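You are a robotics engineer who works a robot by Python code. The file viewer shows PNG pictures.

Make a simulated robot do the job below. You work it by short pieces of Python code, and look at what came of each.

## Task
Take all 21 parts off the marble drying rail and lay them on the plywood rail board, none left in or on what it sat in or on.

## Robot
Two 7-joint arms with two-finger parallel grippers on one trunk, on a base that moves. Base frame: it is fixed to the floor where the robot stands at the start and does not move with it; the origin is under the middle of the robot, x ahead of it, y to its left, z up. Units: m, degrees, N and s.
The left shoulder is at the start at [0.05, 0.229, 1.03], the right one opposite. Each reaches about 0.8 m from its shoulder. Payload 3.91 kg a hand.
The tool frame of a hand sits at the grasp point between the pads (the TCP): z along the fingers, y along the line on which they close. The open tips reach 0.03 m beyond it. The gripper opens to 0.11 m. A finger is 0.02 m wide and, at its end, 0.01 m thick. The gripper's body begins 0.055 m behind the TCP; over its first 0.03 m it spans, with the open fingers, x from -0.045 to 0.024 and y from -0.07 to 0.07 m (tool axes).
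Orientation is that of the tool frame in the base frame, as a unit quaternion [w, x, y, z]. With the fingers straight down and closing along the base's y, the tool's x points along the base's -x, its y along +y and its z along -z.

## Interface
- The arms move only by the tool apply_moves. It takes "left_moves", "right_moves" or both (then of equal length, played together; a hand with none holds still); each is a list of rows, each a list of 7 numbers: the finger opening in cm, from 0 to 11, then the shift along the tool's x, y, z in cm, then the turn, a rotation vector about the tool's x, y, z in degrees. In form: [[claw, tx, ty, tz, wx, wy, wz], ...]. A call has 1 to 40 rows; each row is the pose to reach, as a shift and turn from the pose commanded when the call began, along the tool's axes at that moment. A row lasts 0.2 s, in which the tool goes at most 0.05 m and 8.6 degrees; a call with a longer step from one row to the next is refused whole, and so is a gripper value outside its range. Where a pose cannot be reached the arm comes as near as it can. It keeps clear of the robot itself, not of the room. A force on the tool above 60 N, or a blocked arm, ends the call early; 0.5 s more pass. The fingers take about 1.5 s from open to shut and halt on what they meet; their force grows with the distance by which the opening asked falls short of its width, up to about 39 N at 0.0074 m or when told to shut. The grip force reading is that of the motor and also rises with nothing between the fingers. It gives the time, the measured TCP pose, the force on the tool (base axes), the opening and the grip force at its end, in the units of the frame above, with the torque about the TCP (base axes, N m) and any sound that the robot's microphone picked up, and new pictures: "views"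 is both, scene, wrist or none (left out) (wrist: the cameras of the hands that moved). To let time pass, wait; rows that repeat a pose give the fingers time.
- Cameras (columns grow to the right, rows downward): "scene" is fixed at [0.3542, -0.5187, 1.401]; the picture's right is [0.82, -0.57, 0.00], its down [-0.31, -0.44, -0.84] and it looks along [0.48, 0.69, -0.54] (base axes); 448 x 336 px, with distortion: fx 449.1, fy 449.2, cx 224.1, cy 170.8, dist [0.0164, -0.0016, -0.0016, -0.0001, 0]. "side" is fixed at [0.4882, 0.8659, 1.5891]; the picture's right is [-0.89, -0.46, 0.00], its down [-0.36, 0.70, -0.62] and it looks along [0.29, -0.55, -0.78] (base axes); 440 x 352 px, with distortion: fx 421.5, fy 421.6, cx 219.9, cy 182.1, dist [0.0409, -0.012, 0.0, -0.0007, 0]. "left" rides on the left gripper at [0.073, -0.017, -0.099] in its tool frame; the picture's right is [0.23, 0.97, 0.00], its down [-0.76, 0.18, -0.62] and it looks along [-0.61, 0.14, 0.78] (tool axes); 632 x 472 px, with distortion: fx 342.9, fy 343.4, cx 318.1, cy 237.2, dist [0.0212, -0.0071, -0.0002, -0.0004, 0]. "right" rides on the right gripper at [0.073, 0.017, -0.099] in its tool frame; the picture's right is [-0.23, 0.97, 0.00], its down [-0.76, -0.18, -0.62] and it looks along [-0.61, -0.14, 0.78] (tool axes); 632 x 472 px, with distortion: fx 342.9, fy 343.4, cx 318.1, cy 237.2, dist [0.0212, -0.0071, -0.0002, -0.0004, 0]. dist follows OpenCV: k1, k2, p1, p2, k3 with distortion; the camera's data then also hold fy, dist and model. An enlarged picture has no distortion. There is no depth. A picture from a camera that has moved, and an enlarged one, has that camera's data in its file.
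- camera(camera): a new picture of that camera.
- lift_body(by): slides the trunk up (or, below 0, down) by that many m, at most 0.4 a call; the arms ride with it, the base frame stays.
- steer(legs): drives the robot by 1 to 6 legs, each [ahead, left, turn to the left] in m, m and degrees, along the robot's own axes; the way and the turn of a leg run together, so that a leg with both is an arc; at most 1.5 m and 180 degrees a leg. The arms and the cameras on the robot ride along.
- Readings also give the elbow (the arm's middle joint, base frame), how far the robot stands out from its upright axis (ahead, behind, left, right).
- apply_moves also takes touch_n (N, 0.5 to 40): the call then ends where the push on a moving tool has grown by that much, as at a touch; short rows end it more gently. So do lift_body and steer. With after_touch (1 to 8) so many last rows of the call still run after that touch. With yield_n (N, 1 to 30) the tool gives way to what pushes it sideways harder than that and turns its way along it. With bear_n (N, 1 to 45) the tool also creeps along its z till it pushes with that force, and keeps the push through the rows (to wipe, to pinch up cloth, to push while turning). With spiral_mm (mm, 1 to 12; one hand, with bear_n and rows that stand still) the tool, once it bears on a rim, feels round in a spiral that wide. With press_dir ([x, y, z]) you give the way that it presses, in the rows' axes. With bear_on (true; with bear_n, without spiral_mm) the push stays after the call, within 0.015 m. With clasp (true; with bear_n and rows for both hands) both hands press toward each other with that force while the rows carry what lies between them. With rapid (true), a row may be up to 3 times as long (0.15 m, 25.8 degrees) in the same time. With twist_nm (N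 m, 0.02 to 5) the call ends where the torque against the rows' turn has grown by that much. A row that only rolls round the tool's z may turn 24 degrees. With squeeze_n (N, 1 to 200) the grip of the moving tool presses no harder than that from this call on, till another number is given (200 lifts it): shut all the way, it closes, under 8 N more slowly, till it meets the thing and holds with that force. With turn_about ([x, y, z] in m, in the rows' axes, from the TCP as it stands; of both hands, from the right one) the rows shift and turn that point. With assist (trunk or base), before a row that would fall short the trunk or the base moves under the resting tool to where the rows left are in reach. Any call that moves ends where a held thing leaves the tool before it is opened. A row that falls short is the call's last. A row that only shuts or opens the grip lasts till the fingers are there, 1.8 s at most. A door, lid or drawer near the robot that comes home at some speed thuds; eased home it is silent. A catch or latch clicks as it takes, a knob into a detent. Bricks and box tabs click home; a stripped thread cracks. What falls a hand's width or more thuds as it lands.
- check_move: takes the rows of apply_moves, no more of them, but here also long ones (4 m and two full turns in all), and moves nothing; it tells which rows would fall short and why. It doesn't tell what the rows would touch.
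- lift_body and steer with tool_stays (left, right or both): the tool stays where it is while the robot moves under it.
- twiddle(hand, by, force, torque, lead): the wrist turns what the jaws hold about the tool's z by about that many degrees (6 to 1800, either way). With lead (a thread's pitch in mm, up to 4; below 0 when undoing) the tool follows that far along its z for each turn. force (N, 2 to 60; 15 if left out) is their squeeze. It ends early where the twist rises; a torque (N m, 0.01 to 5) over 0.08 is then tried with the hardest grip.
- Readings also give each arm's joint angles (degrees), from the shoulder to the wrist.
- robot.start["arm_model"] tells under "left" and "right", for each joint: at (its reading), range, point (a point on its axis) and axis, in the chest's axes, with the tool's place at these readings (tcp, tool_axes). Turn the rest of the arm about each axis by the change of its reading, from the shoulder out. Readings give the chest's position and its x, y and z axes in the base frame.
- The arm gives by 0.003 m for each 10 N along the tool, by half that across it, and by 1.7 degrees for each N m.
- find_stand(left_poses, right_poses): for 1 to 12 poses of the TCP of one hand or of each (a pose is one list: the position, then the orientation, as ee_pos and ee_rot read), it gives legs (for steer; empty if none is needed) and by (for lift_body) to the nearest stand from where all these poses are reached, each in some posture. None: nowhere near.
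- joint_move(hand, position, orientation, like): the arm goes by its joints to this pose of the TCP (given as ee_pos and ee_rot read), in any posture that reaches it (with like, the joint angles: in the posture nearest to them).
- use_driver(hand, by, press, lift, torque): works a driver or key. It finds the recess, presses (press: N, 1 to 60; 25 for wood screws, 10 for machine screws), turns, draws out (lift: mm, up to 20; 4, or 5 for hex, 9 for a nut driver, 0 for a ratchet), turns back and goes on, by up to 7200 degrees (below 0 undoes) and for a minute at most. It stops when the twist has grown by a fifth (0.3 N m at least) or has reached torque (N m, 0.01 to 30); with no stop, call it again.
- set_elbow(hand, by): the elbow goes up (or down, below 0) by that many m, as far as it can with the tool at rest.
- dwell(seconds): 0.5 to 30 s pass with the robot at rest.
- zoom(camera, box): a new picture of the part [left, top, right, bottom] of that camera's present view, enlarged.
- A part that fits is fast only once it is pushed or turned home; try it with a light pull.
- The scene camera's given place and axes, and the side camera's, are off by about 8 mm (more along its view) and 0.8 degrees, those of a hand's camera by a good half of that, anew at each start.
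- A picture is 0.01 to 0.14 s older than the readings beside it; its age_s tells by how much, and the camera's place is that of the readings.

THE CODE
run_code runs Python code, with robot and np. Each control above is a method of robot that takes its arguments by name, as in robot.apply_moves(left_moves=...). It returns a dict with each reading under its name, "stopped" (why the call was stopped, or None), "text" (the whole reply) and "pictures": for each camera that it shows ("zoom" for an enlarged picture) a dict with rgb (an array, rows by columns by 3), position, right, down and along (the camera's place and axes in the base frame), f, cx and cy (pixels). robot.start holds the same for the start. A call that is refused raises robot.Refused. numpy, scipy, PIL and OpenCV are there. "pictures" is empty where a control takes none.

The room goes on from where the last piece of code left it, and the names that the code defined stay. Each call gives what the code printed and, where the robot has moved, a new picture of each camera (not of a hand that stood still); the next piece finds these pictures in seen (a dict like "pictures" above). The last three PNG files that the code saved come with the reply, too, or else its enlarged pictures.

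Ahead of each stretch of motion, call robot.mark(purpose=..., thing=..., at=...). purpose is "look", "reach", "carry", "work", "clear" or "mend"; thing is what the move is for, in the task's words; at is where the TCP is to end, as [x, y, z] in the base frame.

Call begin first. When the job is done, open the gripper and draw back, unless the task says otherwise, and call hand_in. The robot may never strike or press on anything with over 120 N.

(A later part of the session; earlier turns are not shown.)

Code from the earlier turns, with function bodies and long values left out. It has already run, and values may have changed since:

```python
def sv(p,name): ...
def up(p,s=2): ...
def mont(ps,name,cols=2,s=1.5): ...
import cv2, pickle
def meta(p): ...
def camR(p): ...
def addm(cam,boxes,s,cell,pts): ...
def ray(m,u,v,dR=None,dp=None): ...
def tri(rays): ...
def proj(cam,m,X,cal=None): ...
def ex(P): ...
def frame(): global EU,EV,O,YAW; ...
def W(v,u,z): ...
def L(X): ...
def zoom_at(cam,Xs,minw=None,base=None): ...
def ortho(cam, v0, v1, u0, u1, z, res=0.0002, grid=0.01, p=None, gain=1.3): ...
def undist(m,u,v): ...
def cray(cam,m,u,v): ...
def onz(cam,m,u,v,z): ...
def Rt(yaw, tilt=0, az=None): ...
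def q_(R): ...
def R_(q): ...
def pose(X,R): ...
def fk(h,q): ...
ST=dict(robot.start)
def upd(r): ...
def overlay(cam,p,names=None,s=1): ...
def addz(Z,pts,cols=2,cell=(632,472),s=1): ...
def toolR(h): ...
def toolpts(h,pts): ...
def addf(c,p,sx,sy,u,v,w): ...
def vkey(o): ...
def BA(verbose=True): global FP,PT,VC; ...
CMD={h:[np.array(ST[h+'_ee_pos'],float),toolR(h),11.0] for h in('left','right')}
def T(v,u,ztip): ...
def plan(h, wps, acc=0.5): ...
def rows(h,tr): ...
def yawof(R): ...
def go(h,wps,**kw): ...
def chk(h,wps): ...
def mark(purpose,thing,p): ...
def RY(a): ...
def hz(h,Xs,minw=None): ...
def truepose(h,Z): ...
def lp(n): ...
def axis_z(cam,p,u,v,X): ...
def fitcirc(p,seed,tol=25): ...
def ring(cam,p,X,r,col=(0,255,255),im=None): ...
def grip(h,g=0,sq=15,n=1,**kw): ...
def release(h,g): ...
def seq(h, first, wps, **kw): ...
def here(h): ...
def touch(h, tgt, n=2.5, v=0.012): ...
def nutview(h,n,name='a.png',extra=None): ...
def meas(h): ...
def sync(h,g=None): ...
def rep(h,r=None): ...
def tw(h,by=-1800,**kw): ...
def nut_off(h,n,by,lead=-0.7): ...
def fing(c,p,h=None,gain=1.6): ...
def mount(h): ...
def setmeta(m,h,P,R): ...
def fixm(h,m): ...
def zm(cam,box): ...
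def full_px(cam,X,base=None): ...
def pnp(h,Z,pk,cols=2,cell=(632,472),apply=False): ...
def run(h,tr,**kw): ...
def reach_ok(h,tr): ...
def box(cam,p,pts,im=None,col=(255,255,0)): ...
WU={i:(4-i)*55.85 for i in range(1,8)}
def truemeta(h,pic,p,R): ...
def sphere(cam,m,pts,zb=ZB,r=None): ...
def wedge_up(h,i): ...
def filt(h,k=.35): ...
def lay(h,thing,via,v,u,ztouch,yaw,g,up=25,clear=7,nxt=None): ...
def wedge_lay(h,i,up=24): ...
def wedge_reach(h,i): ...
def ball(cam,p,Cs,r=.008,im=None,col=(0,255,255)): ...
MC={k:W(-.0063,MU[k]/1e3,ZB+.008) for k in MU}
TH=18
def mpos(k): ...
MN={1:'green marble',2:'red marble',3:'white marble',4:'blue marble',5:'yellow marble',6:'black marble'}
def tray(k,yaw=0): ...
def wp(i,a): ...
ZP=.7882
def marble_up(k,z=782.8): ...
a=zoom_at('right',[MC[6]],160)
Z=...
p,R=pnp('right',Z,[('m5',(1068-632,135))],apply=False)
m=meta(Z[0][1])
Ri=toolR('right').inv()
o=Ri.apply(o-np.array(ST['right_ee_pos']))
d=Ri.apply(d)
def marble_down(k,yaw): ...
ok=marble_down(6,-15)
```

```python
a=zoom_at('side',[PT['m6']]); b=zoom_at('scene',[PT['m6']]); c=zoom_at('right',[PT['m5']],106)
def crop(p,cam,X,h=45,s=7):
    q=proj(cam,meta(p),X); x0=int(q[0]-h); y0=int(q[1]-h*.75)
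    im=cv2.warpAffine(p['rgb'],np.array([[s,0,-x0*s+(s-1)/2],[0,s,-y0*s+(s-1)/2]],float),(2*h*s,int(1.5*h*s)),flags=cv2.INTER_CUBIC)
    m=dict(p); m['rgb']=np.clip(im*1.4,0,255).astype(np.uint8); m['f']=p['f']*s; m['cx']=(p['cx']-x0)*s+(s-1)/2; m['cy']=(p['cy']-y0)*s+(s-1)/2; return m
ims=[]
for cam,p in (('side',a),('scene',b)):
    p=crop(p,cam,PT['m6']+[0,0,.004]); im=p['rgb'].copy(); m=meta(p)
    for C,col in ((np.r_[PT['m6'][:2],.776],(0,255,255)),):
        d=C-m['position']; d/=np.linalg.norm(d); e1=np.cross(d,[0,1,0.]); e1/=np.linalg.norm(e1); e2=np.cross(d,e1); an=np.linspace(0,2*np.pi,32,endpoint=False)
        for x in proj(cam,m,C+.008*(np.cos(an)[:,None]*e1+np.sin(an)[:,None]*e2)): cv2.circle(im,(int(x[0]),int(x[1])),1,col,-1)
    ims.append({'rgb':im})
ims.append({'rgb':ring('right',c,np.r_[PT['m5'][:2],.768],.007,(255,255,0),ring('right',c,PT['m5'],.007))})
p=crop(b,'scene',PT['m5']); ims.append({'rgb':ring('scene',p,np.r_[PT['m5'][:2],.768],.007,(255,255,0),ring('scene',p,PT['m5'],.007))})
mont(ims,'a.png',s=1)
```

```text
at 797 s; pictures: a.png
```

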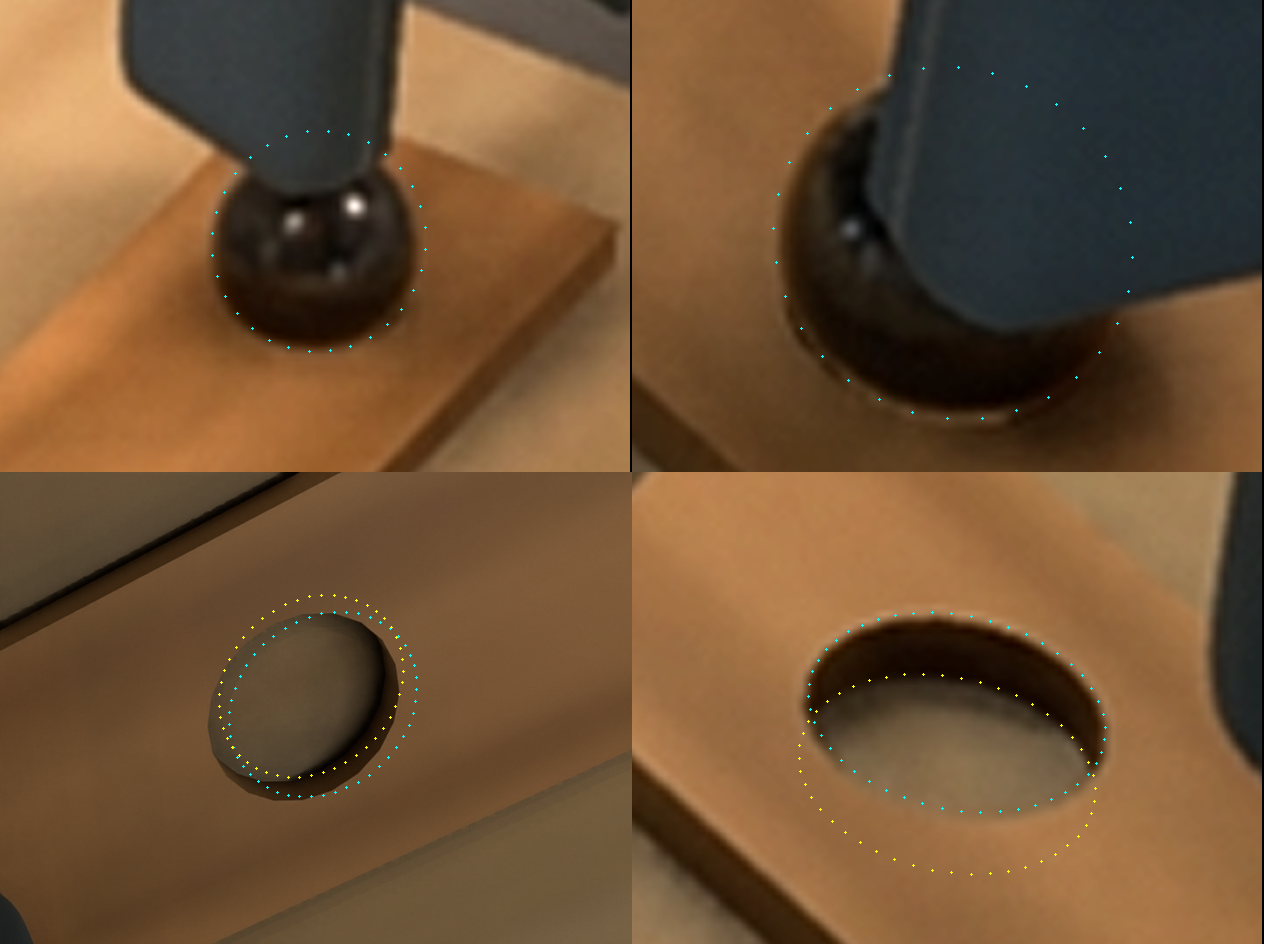

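```python
def edgefit(cam,p,P3,rng=22):
    # image shift that best lays the predicted outline on the picture's edges
    im=cv2.GaussianBlur(p['rgb'].astype(np.float32),(0,0),1.2); q=proj(cam,meta(p),P3); c=q.mean(0); n=(q-c)/np.linalg.norm(q-c,axis=1)[:,None]
    gx=cv2.Sobel(im,cv2.CV_32F,1,0); gy=cv2.Sobel(im,cv2.CV_32F,0,1); best=(-1,None)
    for dx in range(-rng,rng+1):
        for dy in range(-rng,rng+1):
            x=np.clip(np.round(q[:,0]+dx).astype(int),0,im.shape[1]-1); y=np.clip(np.round(q[:,1]+dy).astype(int),0,im.shape[0]-1)
            s=np.sqrt(np.linalg.norm(gx[y,x]*n[:,:1]+gy[y,x]*n[:,1:],axis=1)).mean()
            if s>best[0]: best=(s,np.array([dx,dy]))
    im=p['rgb'].copy()
    for x in q+best[1]: cv2.circle(im,(int(round(x[0])),int(round(x[1]))),1,(0,255,255),-1)
    return best[1],{'rgb':im}
def outline(m,C,r=.00785):
    d=C-m['position']; d/=np.linalg.norm(d); e1=np.cross(d,[0,1,0.]); e1/=np.linalg.norm(e1); e2=np.cross(d,e1); an=np.linspace(0,2*np.pi,48,endpoint=False)
    return C+r*(np.cos(an)[:,None]*e1+np.sin(an)[:,None]*e2)
def circ(X,r): an=np.linspace(0,2*np.pi,48,endpoint=False); return X+r*np.c_[np.cos(an),np.sin(an),0*an]
def marble_reach(k,zh):
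    l=here('right'); v,u=mpos(k); mark('reach',MN[k],T(v,u,783))
    r=go('right',[dict(p=T(l[0]-20,l[1]+(u-l[1])*.08,826),r=.02),dict(p=T(v,u,834),R=RY(TH),g=2.2,r=.014),dict(p=T(v,u,zh),v=.05)])
    if r['stopped']: return None
    p=zoom_at('right',[MC[k]],200); s,im=edgefit('right',p,outline(meta(p),MC[k]))
    uv=proj('right',meta(p),MC[k])+s
    pp,R=pnp('right',[('right',p)],[(MC[k],tuple(uv))]); CMD['right'][0]=CMD['right'][0]+.7*(pp-CMD['right'][0])
    return im
def marble_carry(k,yaw):
    tv,tu=tray(k,yaw); mark('carry',MN[k],T(tv,tu,772.5)); v,u=mpos(k)
    r=go('right',[dict(p=T(v,u,828),v=.1,r=.01),dict(p=T(tv,tu,815),R=RY(yaw),r=.025),dict(p=T(tv,tu,784),v=.05)])
    if r['stopped'] or ST['right_gripper_width']<.012: return None
    n='m%d'%(k-1 if k>1 else 1)
    if k>1:
        p=zoom_at('right',[PT[n]],200); s,im=edgefit('right',p,circ(PT[n],.007)); uv=proj('right',meta(p),PT[n])+s
    else:
        C=np.r_[PT['m2'][:2],.776]; p=zoom_at('right',[C],200); s,im=edgefit('right',p,outline(meta(p),C)); n=C; uv=proj('right',meta(p),C)+s
    pp,R=pnp('right',[('right',p)],[(n,tuple(uv))]); CMD['right'][0]=CMD['right'][0]+.6*(pp-CMD['right'][0])
    return im
i1=marble_reach(5,800)
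mont([i1],'a.png',s=1,cols=1)
```

```text
right t 800.3 tip [-11.1 -84.3 798.6] err [-1.4 -1.9 -1.4] yaw 18.1 F [-0.3, 0.4, -0.2] w 0.0229 gf 0.0 j [83, 32, -85, 126, -94, 93, -103] stop 
pnp tip [-11.  -84.  798.7] vs raw reading [ 0.3  0.2 -0.2] vs cmd [-1.3 -1.7 -1.3] res 0.0 z [ 0.0023 -0.0017]
at 800 s; pictures: scene, right, side, a.png
```

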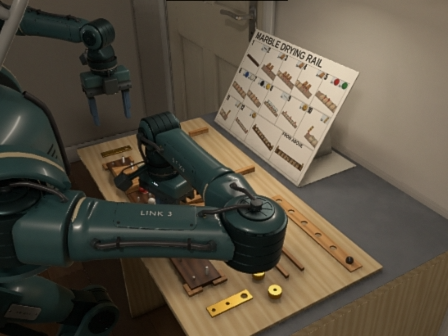

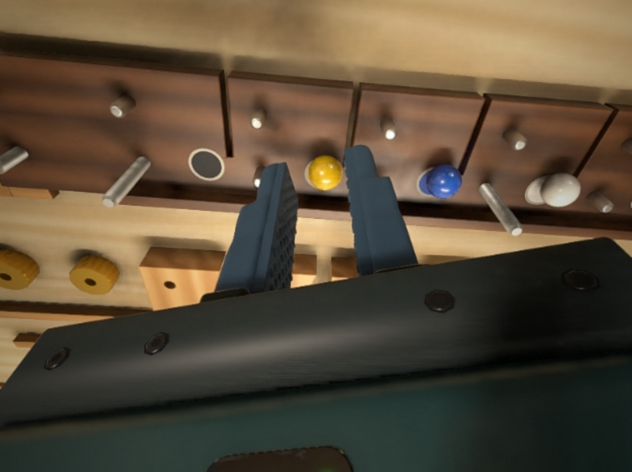

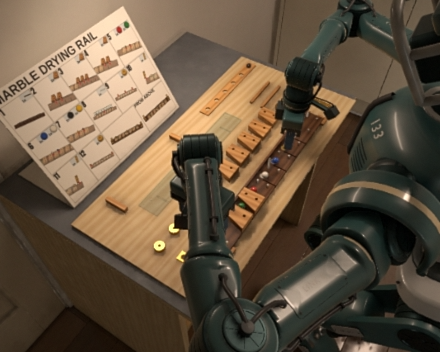

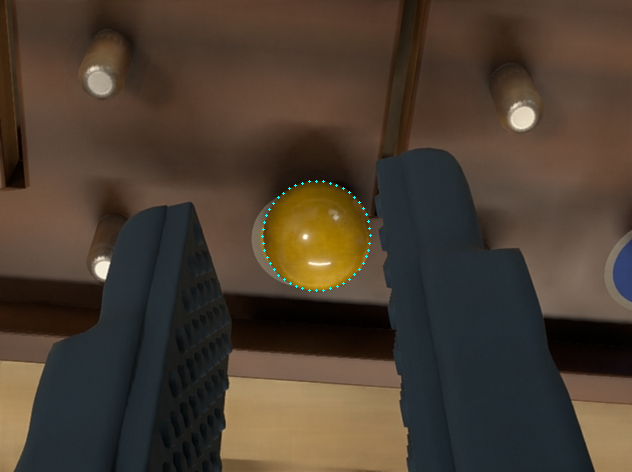

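```python
def marble_down(k,yaw):
    tv,tu=tray(k,yaw)
    r=go('right',[dict(p=T(tv,tu,779.5),R=RY(yaw),v=.02,r=.002),dict(p=T(tv,tu,768),v=.012)],touch_n=2.5)
    if not r['stopped']: return False
    CMD['right'][0][:2]=T(tv,tu,0)[:2]; CMD['right'][1]=RY(yaw)
    l=here('right'); mark('clear',MN[k],T(tv,tu,800))
    seq('right',release('right',2.2),[dict(p=T(l[0],l[1],800),v=.1)]); filt('right'); return True
ims=[]
if marble_up(5):
    i2=marble_carry(5,0)
    if i2 is not None and marble_down(5,0):
        ims+=[i2,zoom_at('right',[PT['m5']],260)]
        ims.append(marble_reach(4,816))
mont(ims,'a.png',s=.8,cols=3)
```

```text
right t 801.5 tip [ -9.6 -81.5 781.7] err [ 0.   0.8 -1.1] yaw 18.1 F [0.1, 0.3, 0.8] w 0.0229 gf 0.2 j [81, 32, -87, 126, -96, 92, -104] stop 
right t 802.9 tip [ -9.6 -81.7 781.6] err [ 0.   0.6 -1.2] yaw 18.0 F [0.7, -0.2, 0.4] w 0.0151 gf 8.2 j [81, 32, -87, 126, -96, 92, -104] stop 
right t 806.3 tip [ 249.6 -283.9  785.9] err [0.3 1.7 1.9] yaw 0.2 F [0.5, -0.9, 0.5] w 0.0151 gf 8.3 j [83, 38, -83, 66, -96, 90, -152] stop 
pnp tip [ 248.9 -284.   785.5] vs raw reading [-0.6 -0.2 -0.7] vs cmd [-0.5  1.5  1.5] res 0.1 z [ 0.0035 -0.0022]
right t 808.2 tip [ 249.  -287.6  772.4] err [0. 0. 0.] yaw 0.2 F [-0.8, -0.9, -0.2] w 0.0151 gf 7.7 j [82, 38, -83, 65, -96, 88, -152] stop stopped in row 7 (right hand): the force on the tool changed by as much as was asked; the 
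right t 809.6 tip [ 250.2 -284.4  800. ] err [0.9 1.1 0. ] yaw 0.2 F [1.0, 0.2, -0.6] w 0.0218 gf 0.0 j [84, 38, -83, 66, -95, 91, -152] stop 
right t 812.7 tip [ -9.1 -25.5 816.4] err [0.5 1.  0.4] yaw 18.0 F [-0.1, 0.0, 0.0] w 0.0218 gf 0.0 j [85, 20, -84, 119, -92, 95, -99] stop 
pnp tip [ -9.3 -25.3 816.3] vs raw reading [ 0.   0.1 -0.4] vs cmd [0.3 1.2 0.3] res 0.0 z [-0.0021 -0.0001]
at 813 s; pictures: scene, right, side, a.png
```

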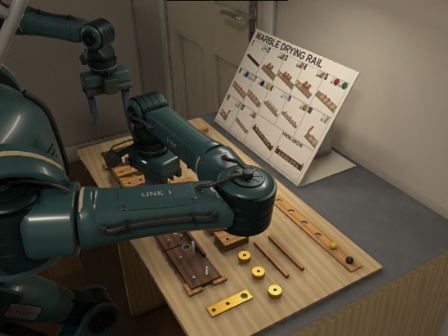

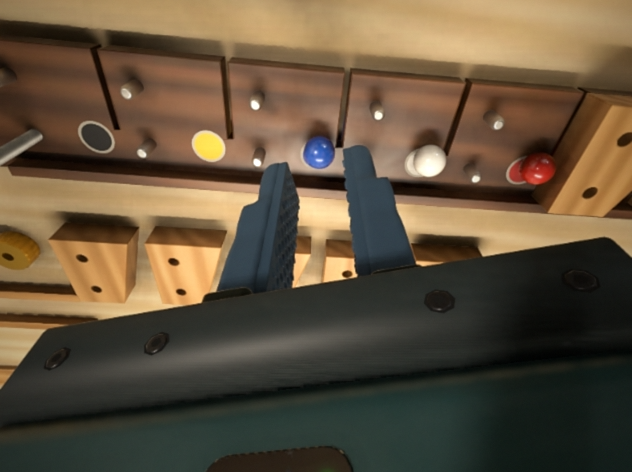

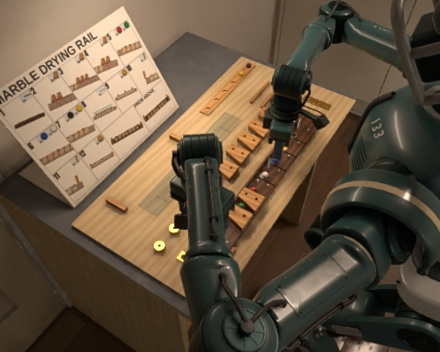

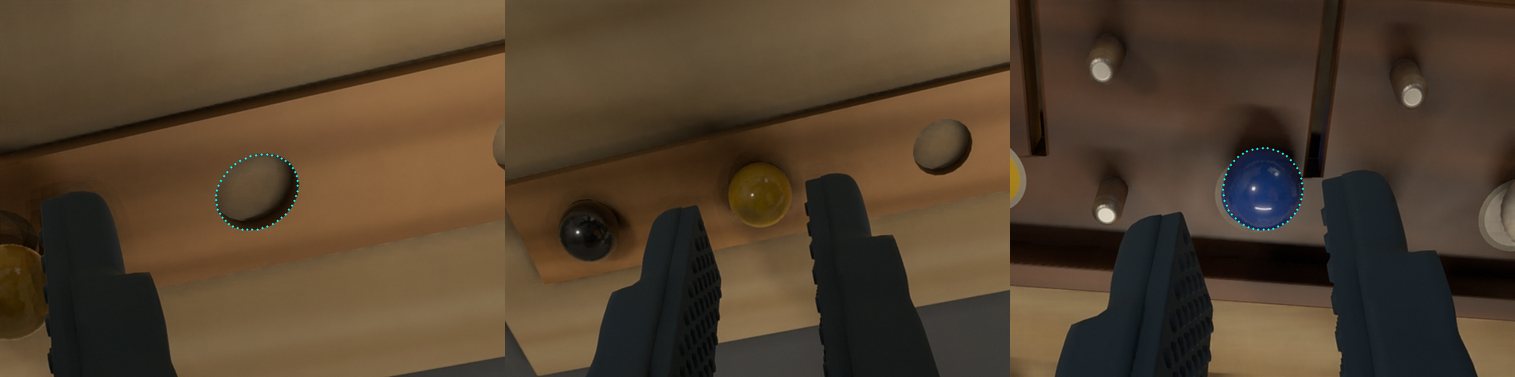

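```python
ims=[]
if marble_up(4):
    i2=marble_carry(4,5)
    if i2 is not None and marble_down(4,5):
        ims+=[i2,zoom_at('right',[PT['m4']],260)]
        ims.append(marble_reach(3,816))
mont(ims,'a.png',s=.8,cols=3)
```

```text
right t 814.4 tip [ -9.2 -27.5 781.7] err [ 0.4 -1.1 -1.1] yaw 17.9 F [0.2, 0.3, -0.1] w 0.0218 gf 0.1 j [81, 21, -87, 119, -97, 93, -100] stop 
right t 815.6 tip [ -9.3 -27.4 781.8] err [ 0.3 -0.9 -1. ] yaw 17.9 F [0.0, 0.3, 0.3] w 0.0149 gf 9.9 j [81, 21, -87, 119, -97, 93, -100] stop 
right t 819.0 tip [ 248.2 -242.7  784.3] err [-0.7 -2.7  0.3] yaw 5.0 F [0.2, 0.7, -0.8] w 0.0149 gf 10.1 j [83, 34, -83, 67, -96, 90, -151] stop 
pnp tip [ 248.4 -241.8  784.6] vs raw reading [0.4 0.8 0. ] vs cmd [-0.5 -1.8  0.6] res 0.1 z [ 0.0042 -0.0016]
right t 820.9 tip [ 250.4 -240.8  772.7] err [0. 0. 0.] yaw 5.0 F [-0.7, 0.0, 1.1] w 0.0146 gf 9.9 j [82, 33, -83, 66, -96, 89, -151] stop stopped in row 7 (right hand): the force on the tool changed by as much as was asked; the 
right t 822.3 tip [ 248.9 -239.9  798.9] err [ 0.   0.2 -1.1] yaw 5.0 F [0.5, -0.6, 0.4] w 0.0216 gf 0.0 j [84, 33, -82, 67, -95, 92, -151] stop 
right t 825.3 tip [-11.   28.3 817.1] err [-1.4 -1.   1.1] yaw 18.2 F [-1.4, 0.3, 0.2] w 0.0216 gf 0.0 j [84, 10, -84, 111, -93, 96, -97] stop 
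pnp tip [-11.   28.8 817.1] vs raw reading [ 0.3  0.3 -0.3] vs cmd [-1.3 -0.6  1.1] res 0.1 z [ 0.0023 -0.0016]
at 825 s; pictures: scene, right, side, a.png
```

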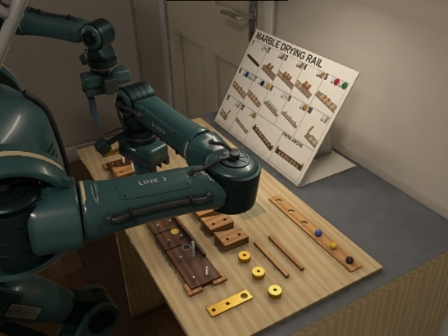

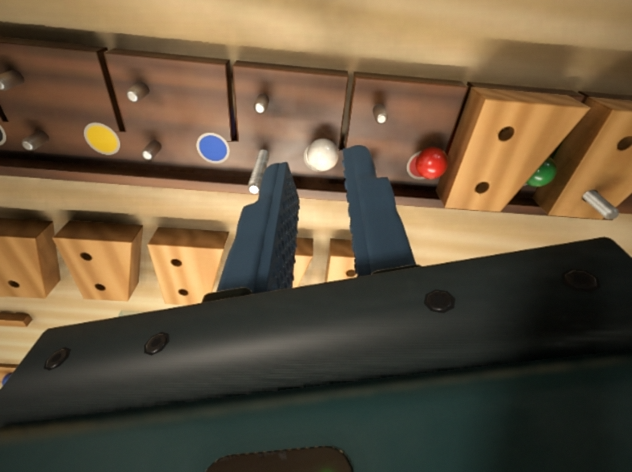

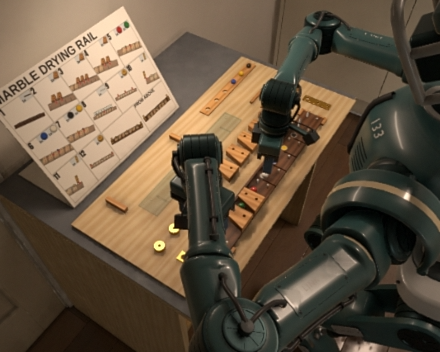

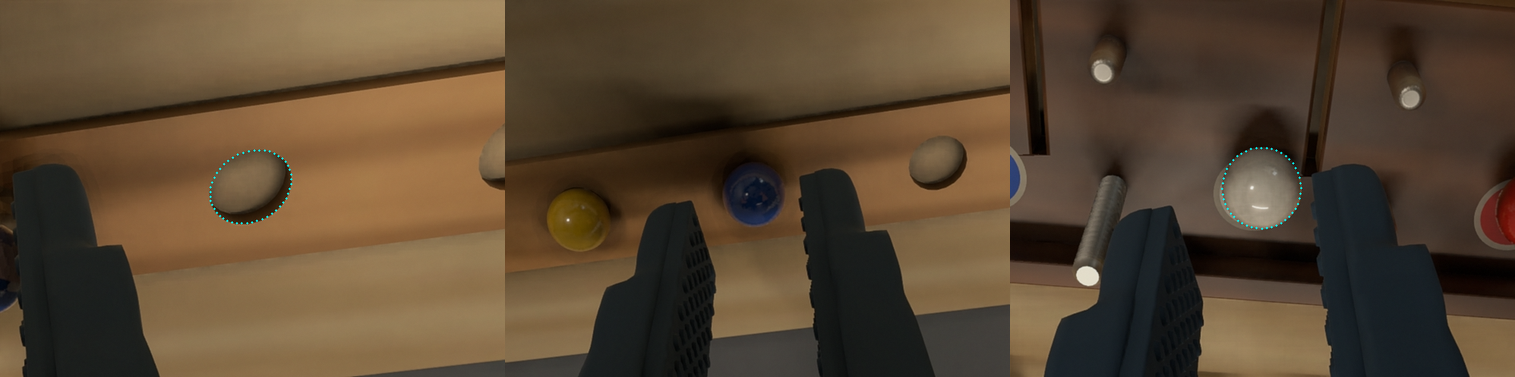

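```python
ims=[]
if marble_up(3,783):
    i2=marble_carry(3,10)
    if i2 is not None and marble_down(3,10):
        ims+=[i2,zoom_at('right',[PT['m3']],260)]
mont(ims,'a.png',s=.8,cols=2)
wl=[dict(p=T(-14,WU[2]+2,834),R=RY(-90),g=6.4,r=.02),dict(p=T(-14,WU[2]+2,790.5),v=.06)]
print(reach_ok('left',plan('left',wl+[dict(p=T(-14,WU[2]+2,820)),dict(p=T(90,WU[2]+2,816)),dict(p=T(90,WU[2]+2,778)),dict(p=T(90,WU[2]+2,826)),dict(p=T(-14,WU[1]+2,828)),dict(p=T(-14,WU[1]+2,790))])))
```

```text
right t 827.2 tip [ -8.7  29.7 782.4] err [ 0.9  0.3 -0.6] yaw 18.2 F [0.0, -0.5, 0.4] w 0.0216 gf 0.0 j [81, 10, -87, 110, -97, 93, -98] stop 
right t 828.4 tip [ -8.6  29.6 782.3] err [ 1.   0.2 -0.7] yaw 18.2 F [0.4, -0.5, 0.2] w 0.0148 gf 7.4 j [81, 10, -87, 110, -97, 93, -98] stop 
right t 831.9 tip [ 250.5 -194.1  784.4] err [1.3 0.2 0.4] yaw 10.1 F [-0.6, -0.2, -0.1] w 0.0148 gf 8.1 j [83, 28, -83, 66, -96, 90, -152] stop 
pnp tip [ 249.7 -193.7  784.1] vs raw reading [-0.6  0.3 -0.6] vs cmd [0.5 0.7 0.1] res 0.1 z [ 0.0017 -0.0017]
right t 833.4 tip [ 251.3 -194.7  772.1] err [0. 0. 0.] yaw 10.2 F [-0.1, -0.4, -0.2] w 0.0148 gf 8.0 j [82, 28, -83, 65, -97, 89, -152] stop stopped in row 5 (right hand): the force on the tool changed by as much as was asked; the 
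right t 834.8 tip [ 250.3 -195.4  801.4] err [ 1.1 -1.1  1.4] yaw 10.2 F [-0.7, 0.8, -0.2] w 0.0219 gf 0.1 j [85, 28, -83, 66, -95, 92, -152] stop 
left hand would fall short: row 12, 13 (row 12: joint 1, 2 at its end (1 is at the shoulder); short by 0.028 m and 0.0 degrees; another posture of the arm reaches the last pose; with assist the robot looks for a place from which the rows are in reach)
at 835 s; pictures: scene, right, side, a.png
```

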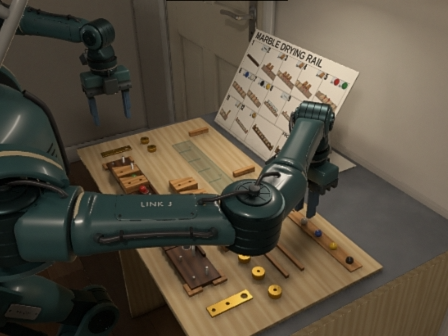

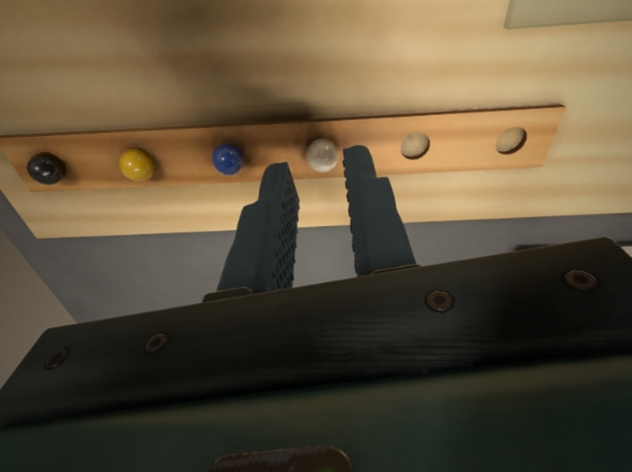

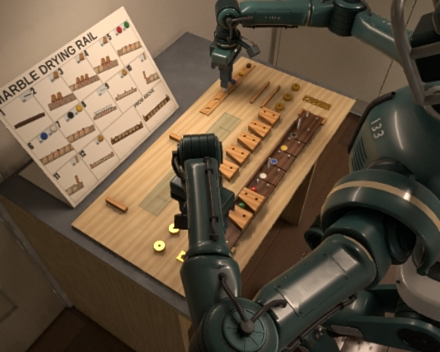

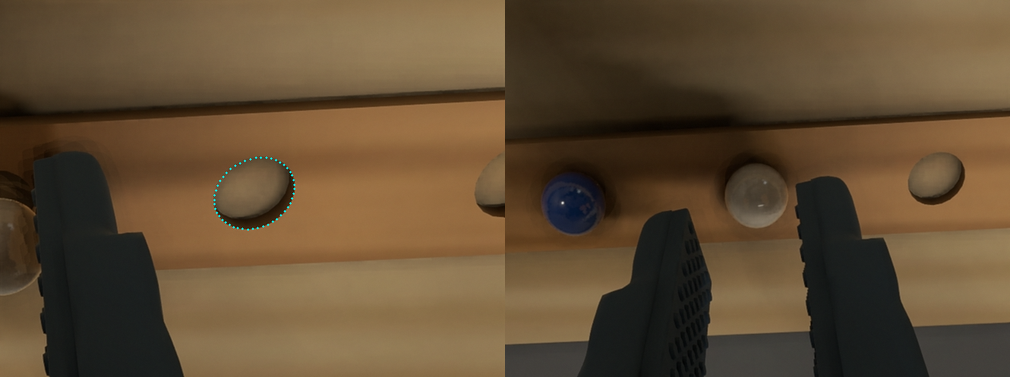

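```python
wl=[dict(p=T(-14,WU[1]+2,836),R=RY(-90),g=6.4,r=.02),dict(p=T(-14,WU[1]+2,802),v=.06)]
t=reach_ok('left',plan('left',wl+[dict(p=T(-14,WU[1]+2,789)),dict(p=T(-14,WU[1]+2,836)),dict(p=T(90,WU[1]+2,830)),dict(p=T(90,WU[1]+2,777)),dict(p=T(90,WU[1]+2,826)),dict(p=T(40,330,900))])); print(t)
if t.startswith('every'):
    mark('reach','wedge 1',T(-14,WU[1]+2,790.5))
    go('left',wl)
    Z=[('left',zoom_at('left',[PT['N2'],PT['w1a'],PT['w2a'],PT['w2b'],PT['N1']],300))]
    mont([overlay(*Z[0],names=['N2','w1a','w2a','w2b','N1','P1'])],'a.png',s=1,cols=1)
```

```text
every row is in reach
left t 836.8 tip [-13.  168.3 801.3] err [ 1.  -1.2 -0.7] yaw -89.9 F [0.4, 0.2, -0.5] w 0.0648 gf 0.0 j [-56, 135, 50, 133, 98, -63, -11] stop
at 837 s; pictures: scene, left, side, a.png
```

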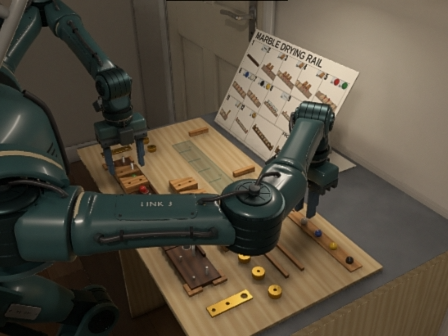

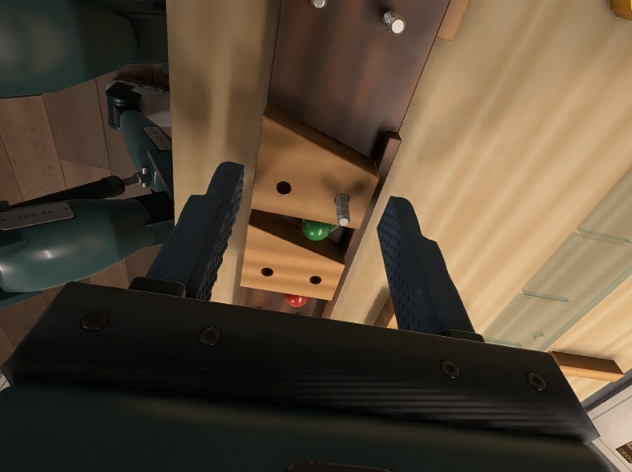

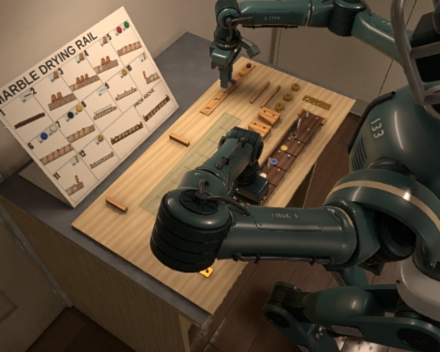

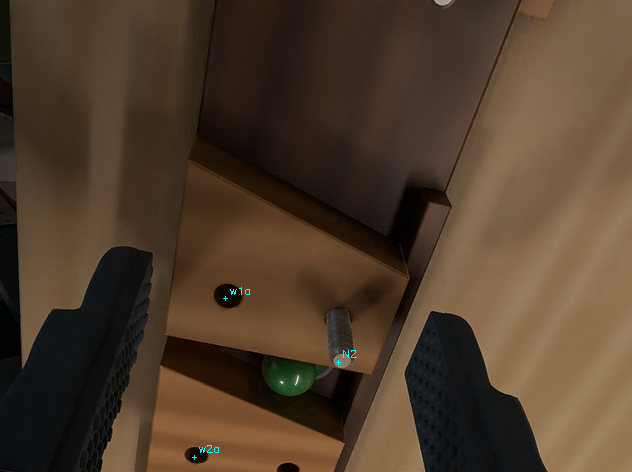

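```python
p,R=pnp('left',Z,[('w1a',(228,296)),('N2',(342,361)),('w2a',(196,455))]); CMD['left'][0]=CMD['left'][0]+.7*(p-CMD['left'][0])
go('left',[dict(p=T(-14,WU[1]+2,790.8),R=RY(-90),v=.04)])
ok=wedge_up('left',1)
a=zoom_at('scene',[MC[1],MC[2]])
if ok and .052<ST['left_gripper_width']<.057:
    ok=wedge_lay('left',1)
    if ok:
        mark('clear','wedge 1',T(30,350,920))
        go('left',[dict(p=T(88,175,850),r=.03),dict(p=T(30,350,920))])
mont([a,zoom_at('scene',[MC[1],MC[2]])],'a.png',s=1.2)
```

```text
pnp tip [-13.3 168.2 801.1] vs raw reading [-0.6 -0.7 -0.2] vs cmd [ 0.7 -1.4 -0.9] res 0.9 z [ 0.0012 -0.0018]
left t 837.6 tip [-13.4 167.9 791.3] err [ 0.6 -1.7  0.5] yaw -90.0 F [-0.4, -0.8, 0.2] w 0.0648 gf 0.0 j [-57, 136, 49, 133, 96, -62, -10] stop 
left t 838.8 tip [-13.4 168.3 791.3] err [ 0.6 -1.3  0.5] yaw -90.0 F [-1.8, -1.6, -0.3] w 0.055 gf 15.9 j [-57, 135, 49, 133, 96, -62, -10] stop 
left t 841.0 tip [-12.7 167.1 833.4] err [ 1.7 -2.4  1.4] yaw -90.0 F [-0.3, 0.4, -1.1] w 0.055 gf 14.7 j [-52, 134, 53, 133, 104, -68, -14] stop 
left t 842.8 tip [ 90.  168.1 790. ] err [-0.  -1.5  3. ] yaw -89.9 F [0.0, -0.1, -0.4] w 0.055 gf 14.7 j [-63, 142, 52, 111, 103, -64, -27] stop 
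left t 844.4 tip [ 89.4 169.2 782.1] err [0. 0. 0.] yaw -89.9 F [0.5, -0.8, 0.7] w 0.055 gf 15.0 j [-64, 142, 51, 111, 102, -63, -27] stop stopped in row 5 (left hand): the force on the tool changed by as much as was asked; the c
left t 845.8 tip [ 89.8 167.7 805.3] err [-0.2 -1.9 -0.8] yaw -89.9 F [-0.2, 0.7, 0.0] w 0.0639 gf 0.0 j [-61, 141, 53, 111, 105, -65, -28] stop 
left t 847.8 tip [ 28.6 348.8 919. ] err [-1.4 -1.2 -1. ] yaw -90.0 F [-0.1, 0.1, 0.0] w 0.0639 gf 0.0 j [-36, 105, 50, 116, 107, -95, -52] stop
at 848 s; pictures: scene, left, side, a.png
```

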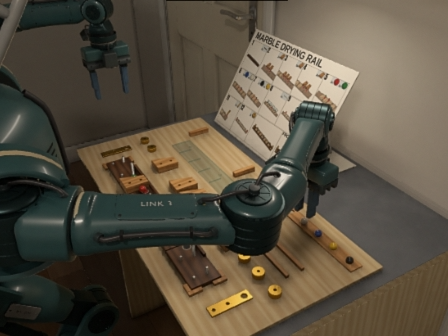

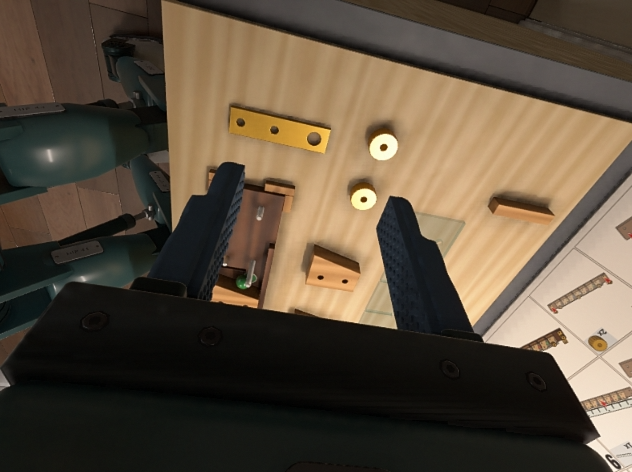

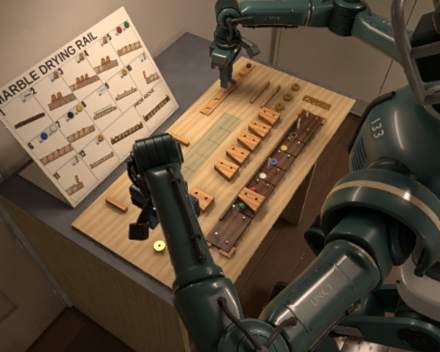

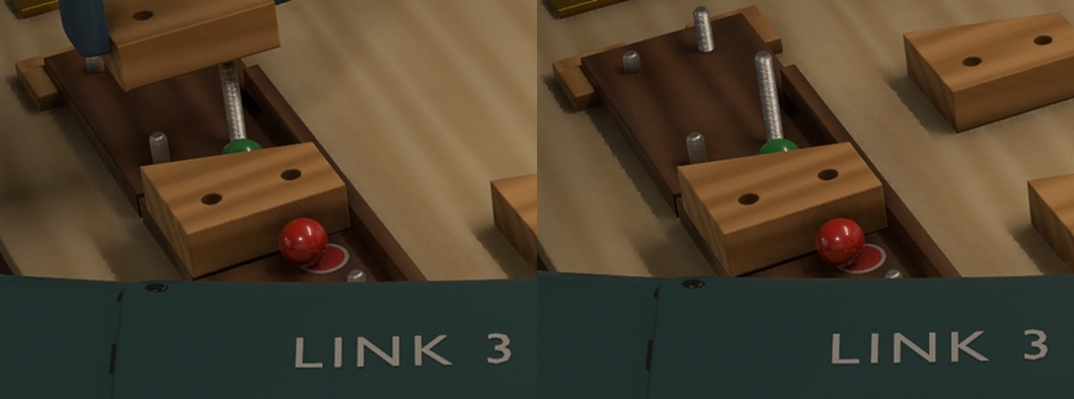

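```python
l=here('right')
w=[dict(p=T(l[0]-20,l[1]+25,828),R=RY(0),r=.02),dict(p=T(-14,WU[2]+2,834),R=RY(-88),g=6.4,r=.018),dict(p=T(-14,WU[2]+2,802),R=RY(-90),v=.06)]
v,u=mpos(1)
t=reach_ok('right',plan('right',w+[dict(p=T(-14,WU[2]+2,789)),dict(p=T(-14,WU[2]+2,820)),dict(p=T(90,WU[2]+2,816)),dict(p=T(90,WU[2]+2,777))])); print(t)
print(reach_ok('right',plan('right',[dict(p=T(v,u,834),R=RY(TH)),dict(p=T(v,u,781))])))
if t.startswith('every'):
    mark('reach','wedge 2',T(-14,WU[2]+2,790.5))
    go('right',w)
    Z=[('right',zoom_at('right',[PT['N2'],PT['w2a'],PT['w2b'],MC[2],W(-.05,.1,.8)],330))]
    mont([ball('right',Z[0][1],[MC[1],MC[2]],im=overlay(*Z[0],names=['N2','w2a','w2b','p1a'])['rgb'])],'a.png',s=1,cols=1)
```

```text
every row is in reach
every row is in reach
right t 851.4 tip [-13.  114.6 800. ] err [ 1.   0.9 -2. ] yaw -89.8 F [0.1, 0.2, 0.5] w 0.0633 gf 0.2 j [82, -5, -85, 95, -97, 96, 10] stop
at 851 s; pictures: scene, right, side, a.png
```

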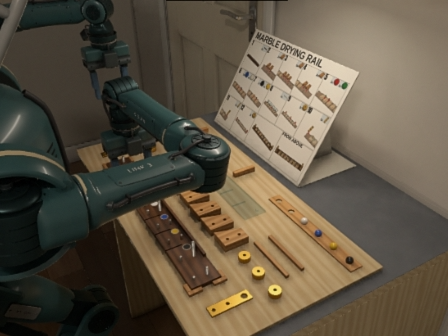

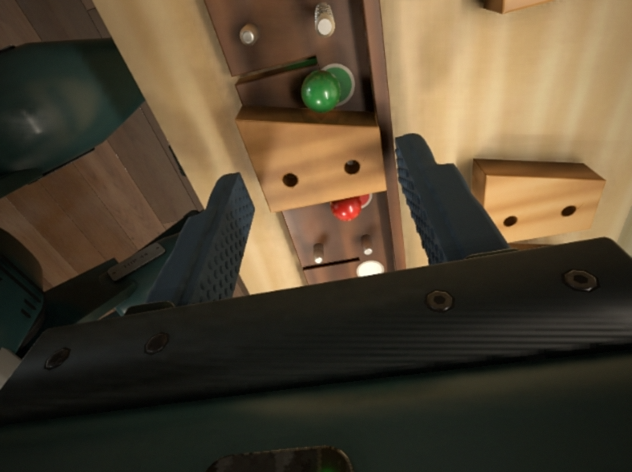

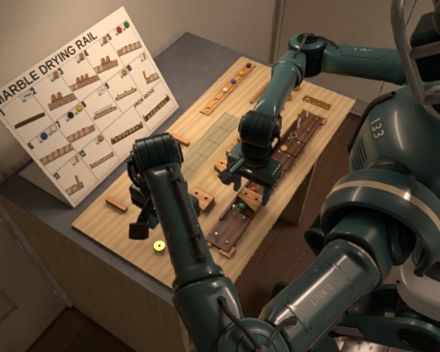

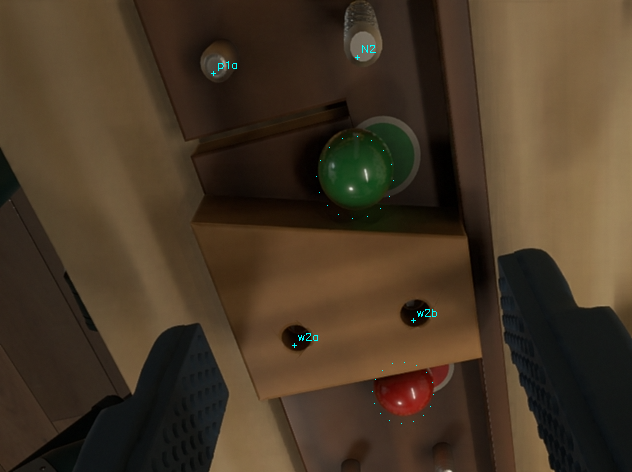

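```python
p,R=pnp('right',Z,[('w2a',(296,338)),('w2b',(415,313)),('N2',(362,46)),('p1a',(215,66))]); CMD['right'][0]=CMD['right'][0]+.7*(p-CMD['right'][0])
go('right',[dict(p=T(-14,WU[2]+2,790.8),R=RY(-90),v=.04)])
ok=wedge_up('right',2)
if ok and .052<ST['right_gripper_width']<.057: ok=wedge_lay('right',2)
a=zoom_at('side',[MC[1],MC[2]]); b=zoom_at('right',[MC[1],MC[2]],260)
mont([ball('side',a,[MC[1],MC[2]]),ball('right',b,[MC[1],MC[2]])],'a.png',s=1.2)
```

```text
pnp tip [-14.  113.7 801. ] vs raw reading [-0.9 -1.1  0.7] vs cmd [-0. -0. -1.] res 1.3 z [ 0.0024 -0.0091]
right t 852.2 tip [-13.3 113.8 792.3] err [0.7 0.1 1.5] yaw -89.6 F [0.0, 0.6, -0.2] w 0.0633 gf 0.1 j [81, -5, -86, 95, -98, 95, 10] stop 
right t 853.4 tip [-13.3 113.8 792.2] err [0.7 0.1 1.4] yaw -89.6 F [0.4, 0.1, 0.2] w 0.0549 gf 13.2 j [81, -5, -86, 95, -98, 95, 10] stop 
right t 854.8 tip [-13.  112.5 810.4] err [ 1.  -1.2 -1.6] yaw -89.6 F [-0.1, -0.3, -0.7] w 0.0549 gf 13.1 j [83, -5, -84, 95, -96, 97, 10] stop 
right t 856.4 tip [ 88.8 113.3 787.9] err [-1.2 -0.4  0.9] yaw -89.6 F [0.6, -0.2, -0.2] w 0.0549 gf 13.1 j [83, -6, -86, 75, -97, 93, -9] stop 
right t 857.9 tip [ 89.8 111.9 780.9] err [0. 0. 0.] yaw -89.6 F [0.0, -0.7, 0.5] w 0.0549 gf 13.2 j [82, -6, -86, 74, -98, 92, -9] stop stopped in row 5 (right hand): the force on the tool changed by as much as was asked; the 
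right t 859.3 tip [ 89.5 116.  807. ] err [-0.5  2.3  2.1] yaw -89.6 F [0.0, 0.0, 0.4] w 0.0641 gf 0.1 j [85, -6, -84, 74, -96, 94, -9] stop
at 859 s; pictures: scene, right, side, a.png
```

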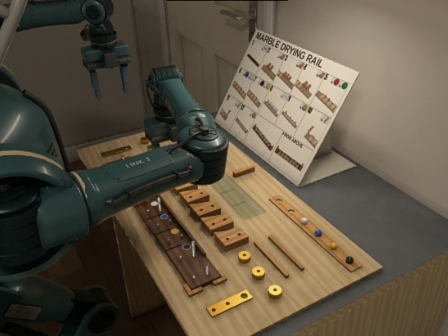

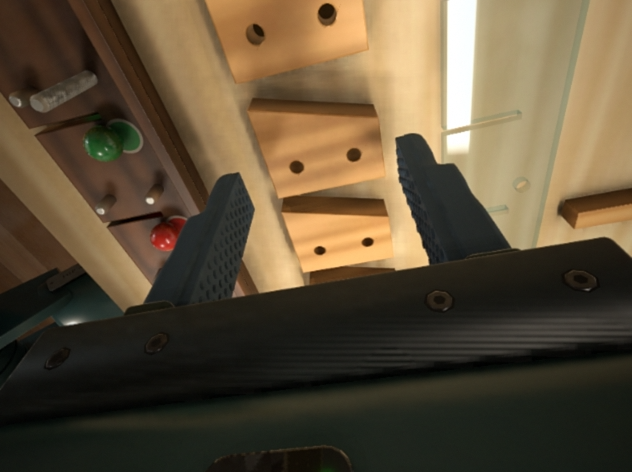

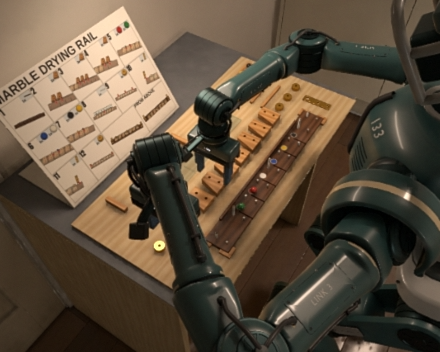

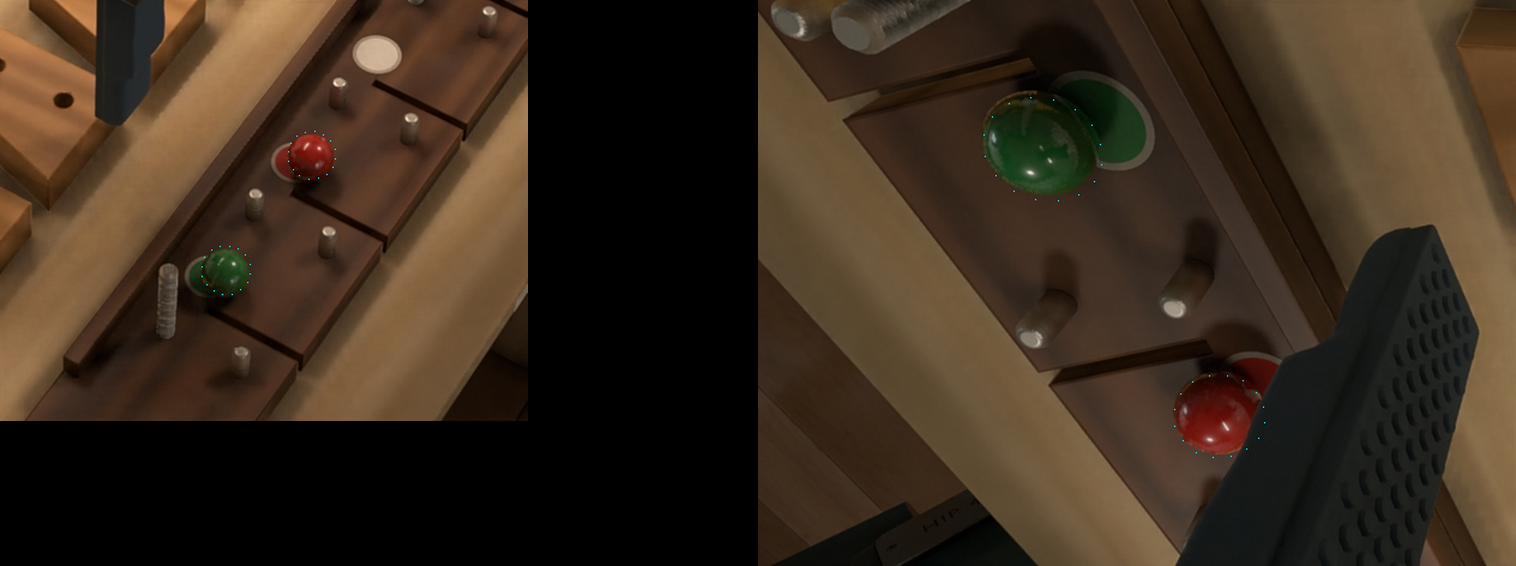

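```python
ims=[marble_reach(2,800)]
if marble_up(2,783):
    i2=marble_carry(2,10)
    if i2 is not None and marble_down(2,10):
        ims+=[zoom_at('right',[PT['m2']],260)]
        ims.append(marble_reach(1,816))
mont(ims,'a.png',s=.8,cols=3)
```

```text
right t 863.6 tip [ -8.9  83.8 800.2] err [ 0.8 -1.4  0.2] yaw 18.1 F [-0.7, -0.1, 0.8] w 0.0225 gf 0.0 j [85, 0, -87, 100, -94, 93, -97] stop 
pnp tip [ -8.7  83.2 800.2] vs raw reading [ 0.3 -0.7 -0.3] vs cmd [ 0.9 -2.   0.2] res 0.1 z [ 0.0005 -0.0042]
right t 864.8 tip [ -9.3  87.2 781.9] err [ 0.3  2.  -1.1] yaw 18.1 F [-0.2, 0.0, 0.1] w 0.0225 gf 0.0 j [83, 0, -89, 100, -96, 91, -97] stop 
right t 866.0 tip [ -9.4  87.3 782. ] err [ 0.2  2.1 -1. ] yaw 18.1 F [0.3, -0.8, 0.5] w 0.0149 gf 6.7 j [83, 0, -89, 100, -96, 91, -97] stop 
right t 869.4 tip [ 250.3 -147.5  785.2] err [1.  1.1 1.2] yaw 10.2 F [-1.1, -0.4, -0.4] w 0.0149 gf 6.4 j [84, 22, -85, 64, -96, 90, -148] stop 
pnp tip [ 249.2 -147.9  784.5] vs raw reading [-0.9 -0.4 -1. ] vs cmd [-0.1  0.7  0.5] res 0.2 z [-0.0025 -0.0022]
right t 871.1 tip [ 251.1 -149.8  773.3] err [0. 0. 0.] yaw 10.2 F [-0.3, 0.5, 1.1] w 0.0149 gf 6.4 j [83, 22, -85, 63, -96, 89, -148] stop stopped in row 6 (right hand): the force on the tool changed by as much as was asked; the 
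right t 872.6 tip [ 251.2 -150.   803.4] err [ 1.9 -1.3  3.4] yaw 10.2 F [0.0, -0.6, 0.3] w 0.022 gf 0.0 j [85, 22, -84, 64, -95, 91, -148] stop 
right t 875.6 tip [-10.6 142.3 815.8] err [-1.   1.2 -0.2] yaw 17.9 F [-0.4, -0.1, 0.5] w 0.022 gf 0.1 j [86, -10, -86, 88, -93, 93, -98] stop 
pnp tip [-10.5 141.6 815.8] vs raw reading [ 0.3 -0.7 -0.3] vs cmd [-0.8  0.6 -0.2] res 0.1 z [ 0.0062 -0.0016]
at 876 s; pictures: scene, right, side, a.png
```

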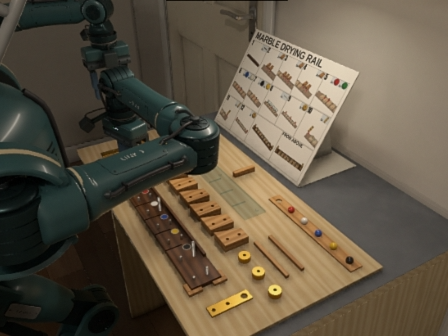

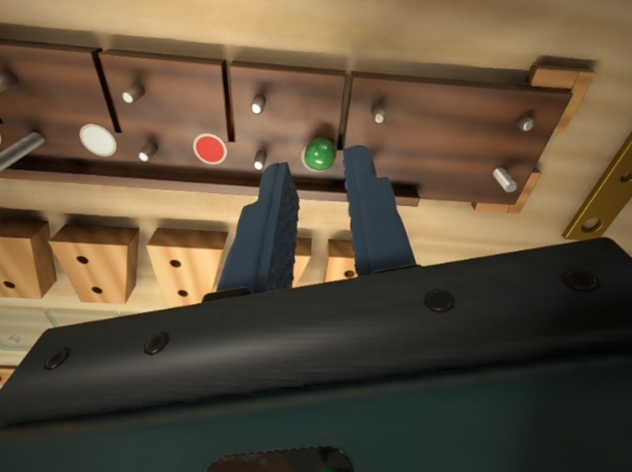

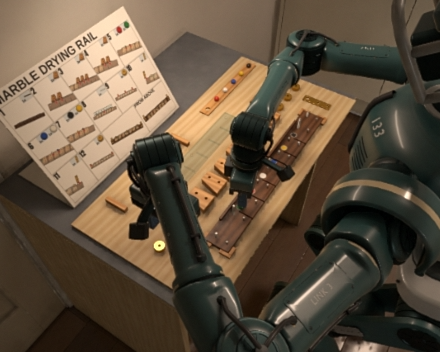

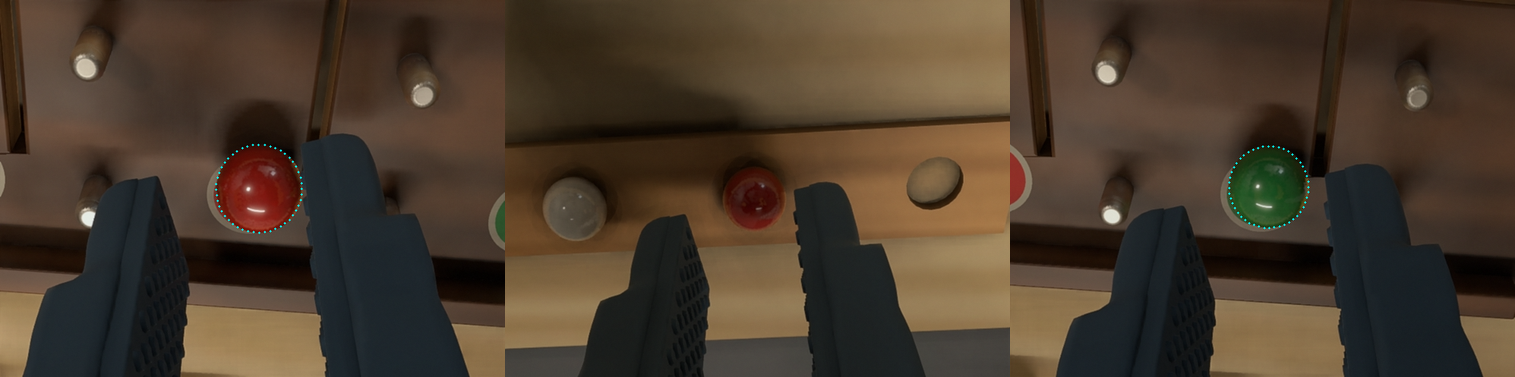

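```python
ims=[]
if marble_up(1,783):
    i2=marble_carry(1,10)
    if i2 is not None and marble_down(1,10):
        ims+=[i2,zoom_at('right',[PT['m1']],260)]
        l=here('right'); mark('clear',MN[1],T(20,-200,960))
        go('right',[dict(p=T(l[0]-10,l[1],850),g=4,r=.03),dict(p=T(20,-200,960),R=RY(0),g=8)])
mont(ims,'a.png',s=.8,cols=2)
mont([zm('side',[130,50,350,226]),zm('side',[100,140,290,292])],'b.png',s=1.7)
mont([zm('scene',[150,170,390,336]),zm('scene',[85,115,265,250])],'c.png',s=1.7)
```

```text
right t 877.4 tip [-10.  142.  780.6] err [-0.4  1.  -2.4] yaw 17.9 F [0.3, -0.3, 0.1] w 0.022 gf 0.0 j [83, -10, -90, 88, -96, 90, -98] stop 
right t 878.6 tip [ -9.9 142.1 782.8] err [-0.3  1.1 -0.2] yaw 17.9 F [-0.8, 0.1, -0.4] w 0.0149 gf 7.5 j [83, -10, -90, 88, -96, 90, -98] stop 
right t 882.1 tip [ 248.5 -101.4  783.4] err [-0.7  1.1 -0.6] yaw 10.2 F [-0.2, -0.5, 0.7] w 0.0149 gf 8.1 j [85, 16, -87, 61, -95, 89, -145] stop 
pnp tip [ 248.3 -101.4  783.3] vs raw reading [ 0.1 -0.1 -0.4] vs cmd [-0.9  1.1 -0.7] res 0.0 z [ 0.    -0.002]
right t 883.8 tip [ 249.9 -101.9  772.8] err [0. 0. 0.] yaw 10.2 F [0.0, -0.8, 1.1] w 0.0149 gf 7.3 j [84, 15, -87, 60, -95, 88, -145] stop stopped in row 6 (right hand): the force on the tool changed by as much as was asked; the 
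right t 885.3 tip [ 249.9 -103.3  800.7] err [ 0.8 -0.8  0.7] yaw 10.2 F [0.1, 0.3, -0.2] w 0.0218 gf 0.1 j [86, 16, -86, 60, -94, 90, -145] stop 
right t 888.1 tip [  20.5 -202.8  957.9] err [ 0.5 -2.8 -2.1] yaw 0.1 F [1.0, 0.3, 0.7] w 0.0798 gf 0.1 j [106, 53, -78, 121, -68, 105, -108] stop
at 888 s; pictures: scene, right, side, a.png, b.png, c.png
```

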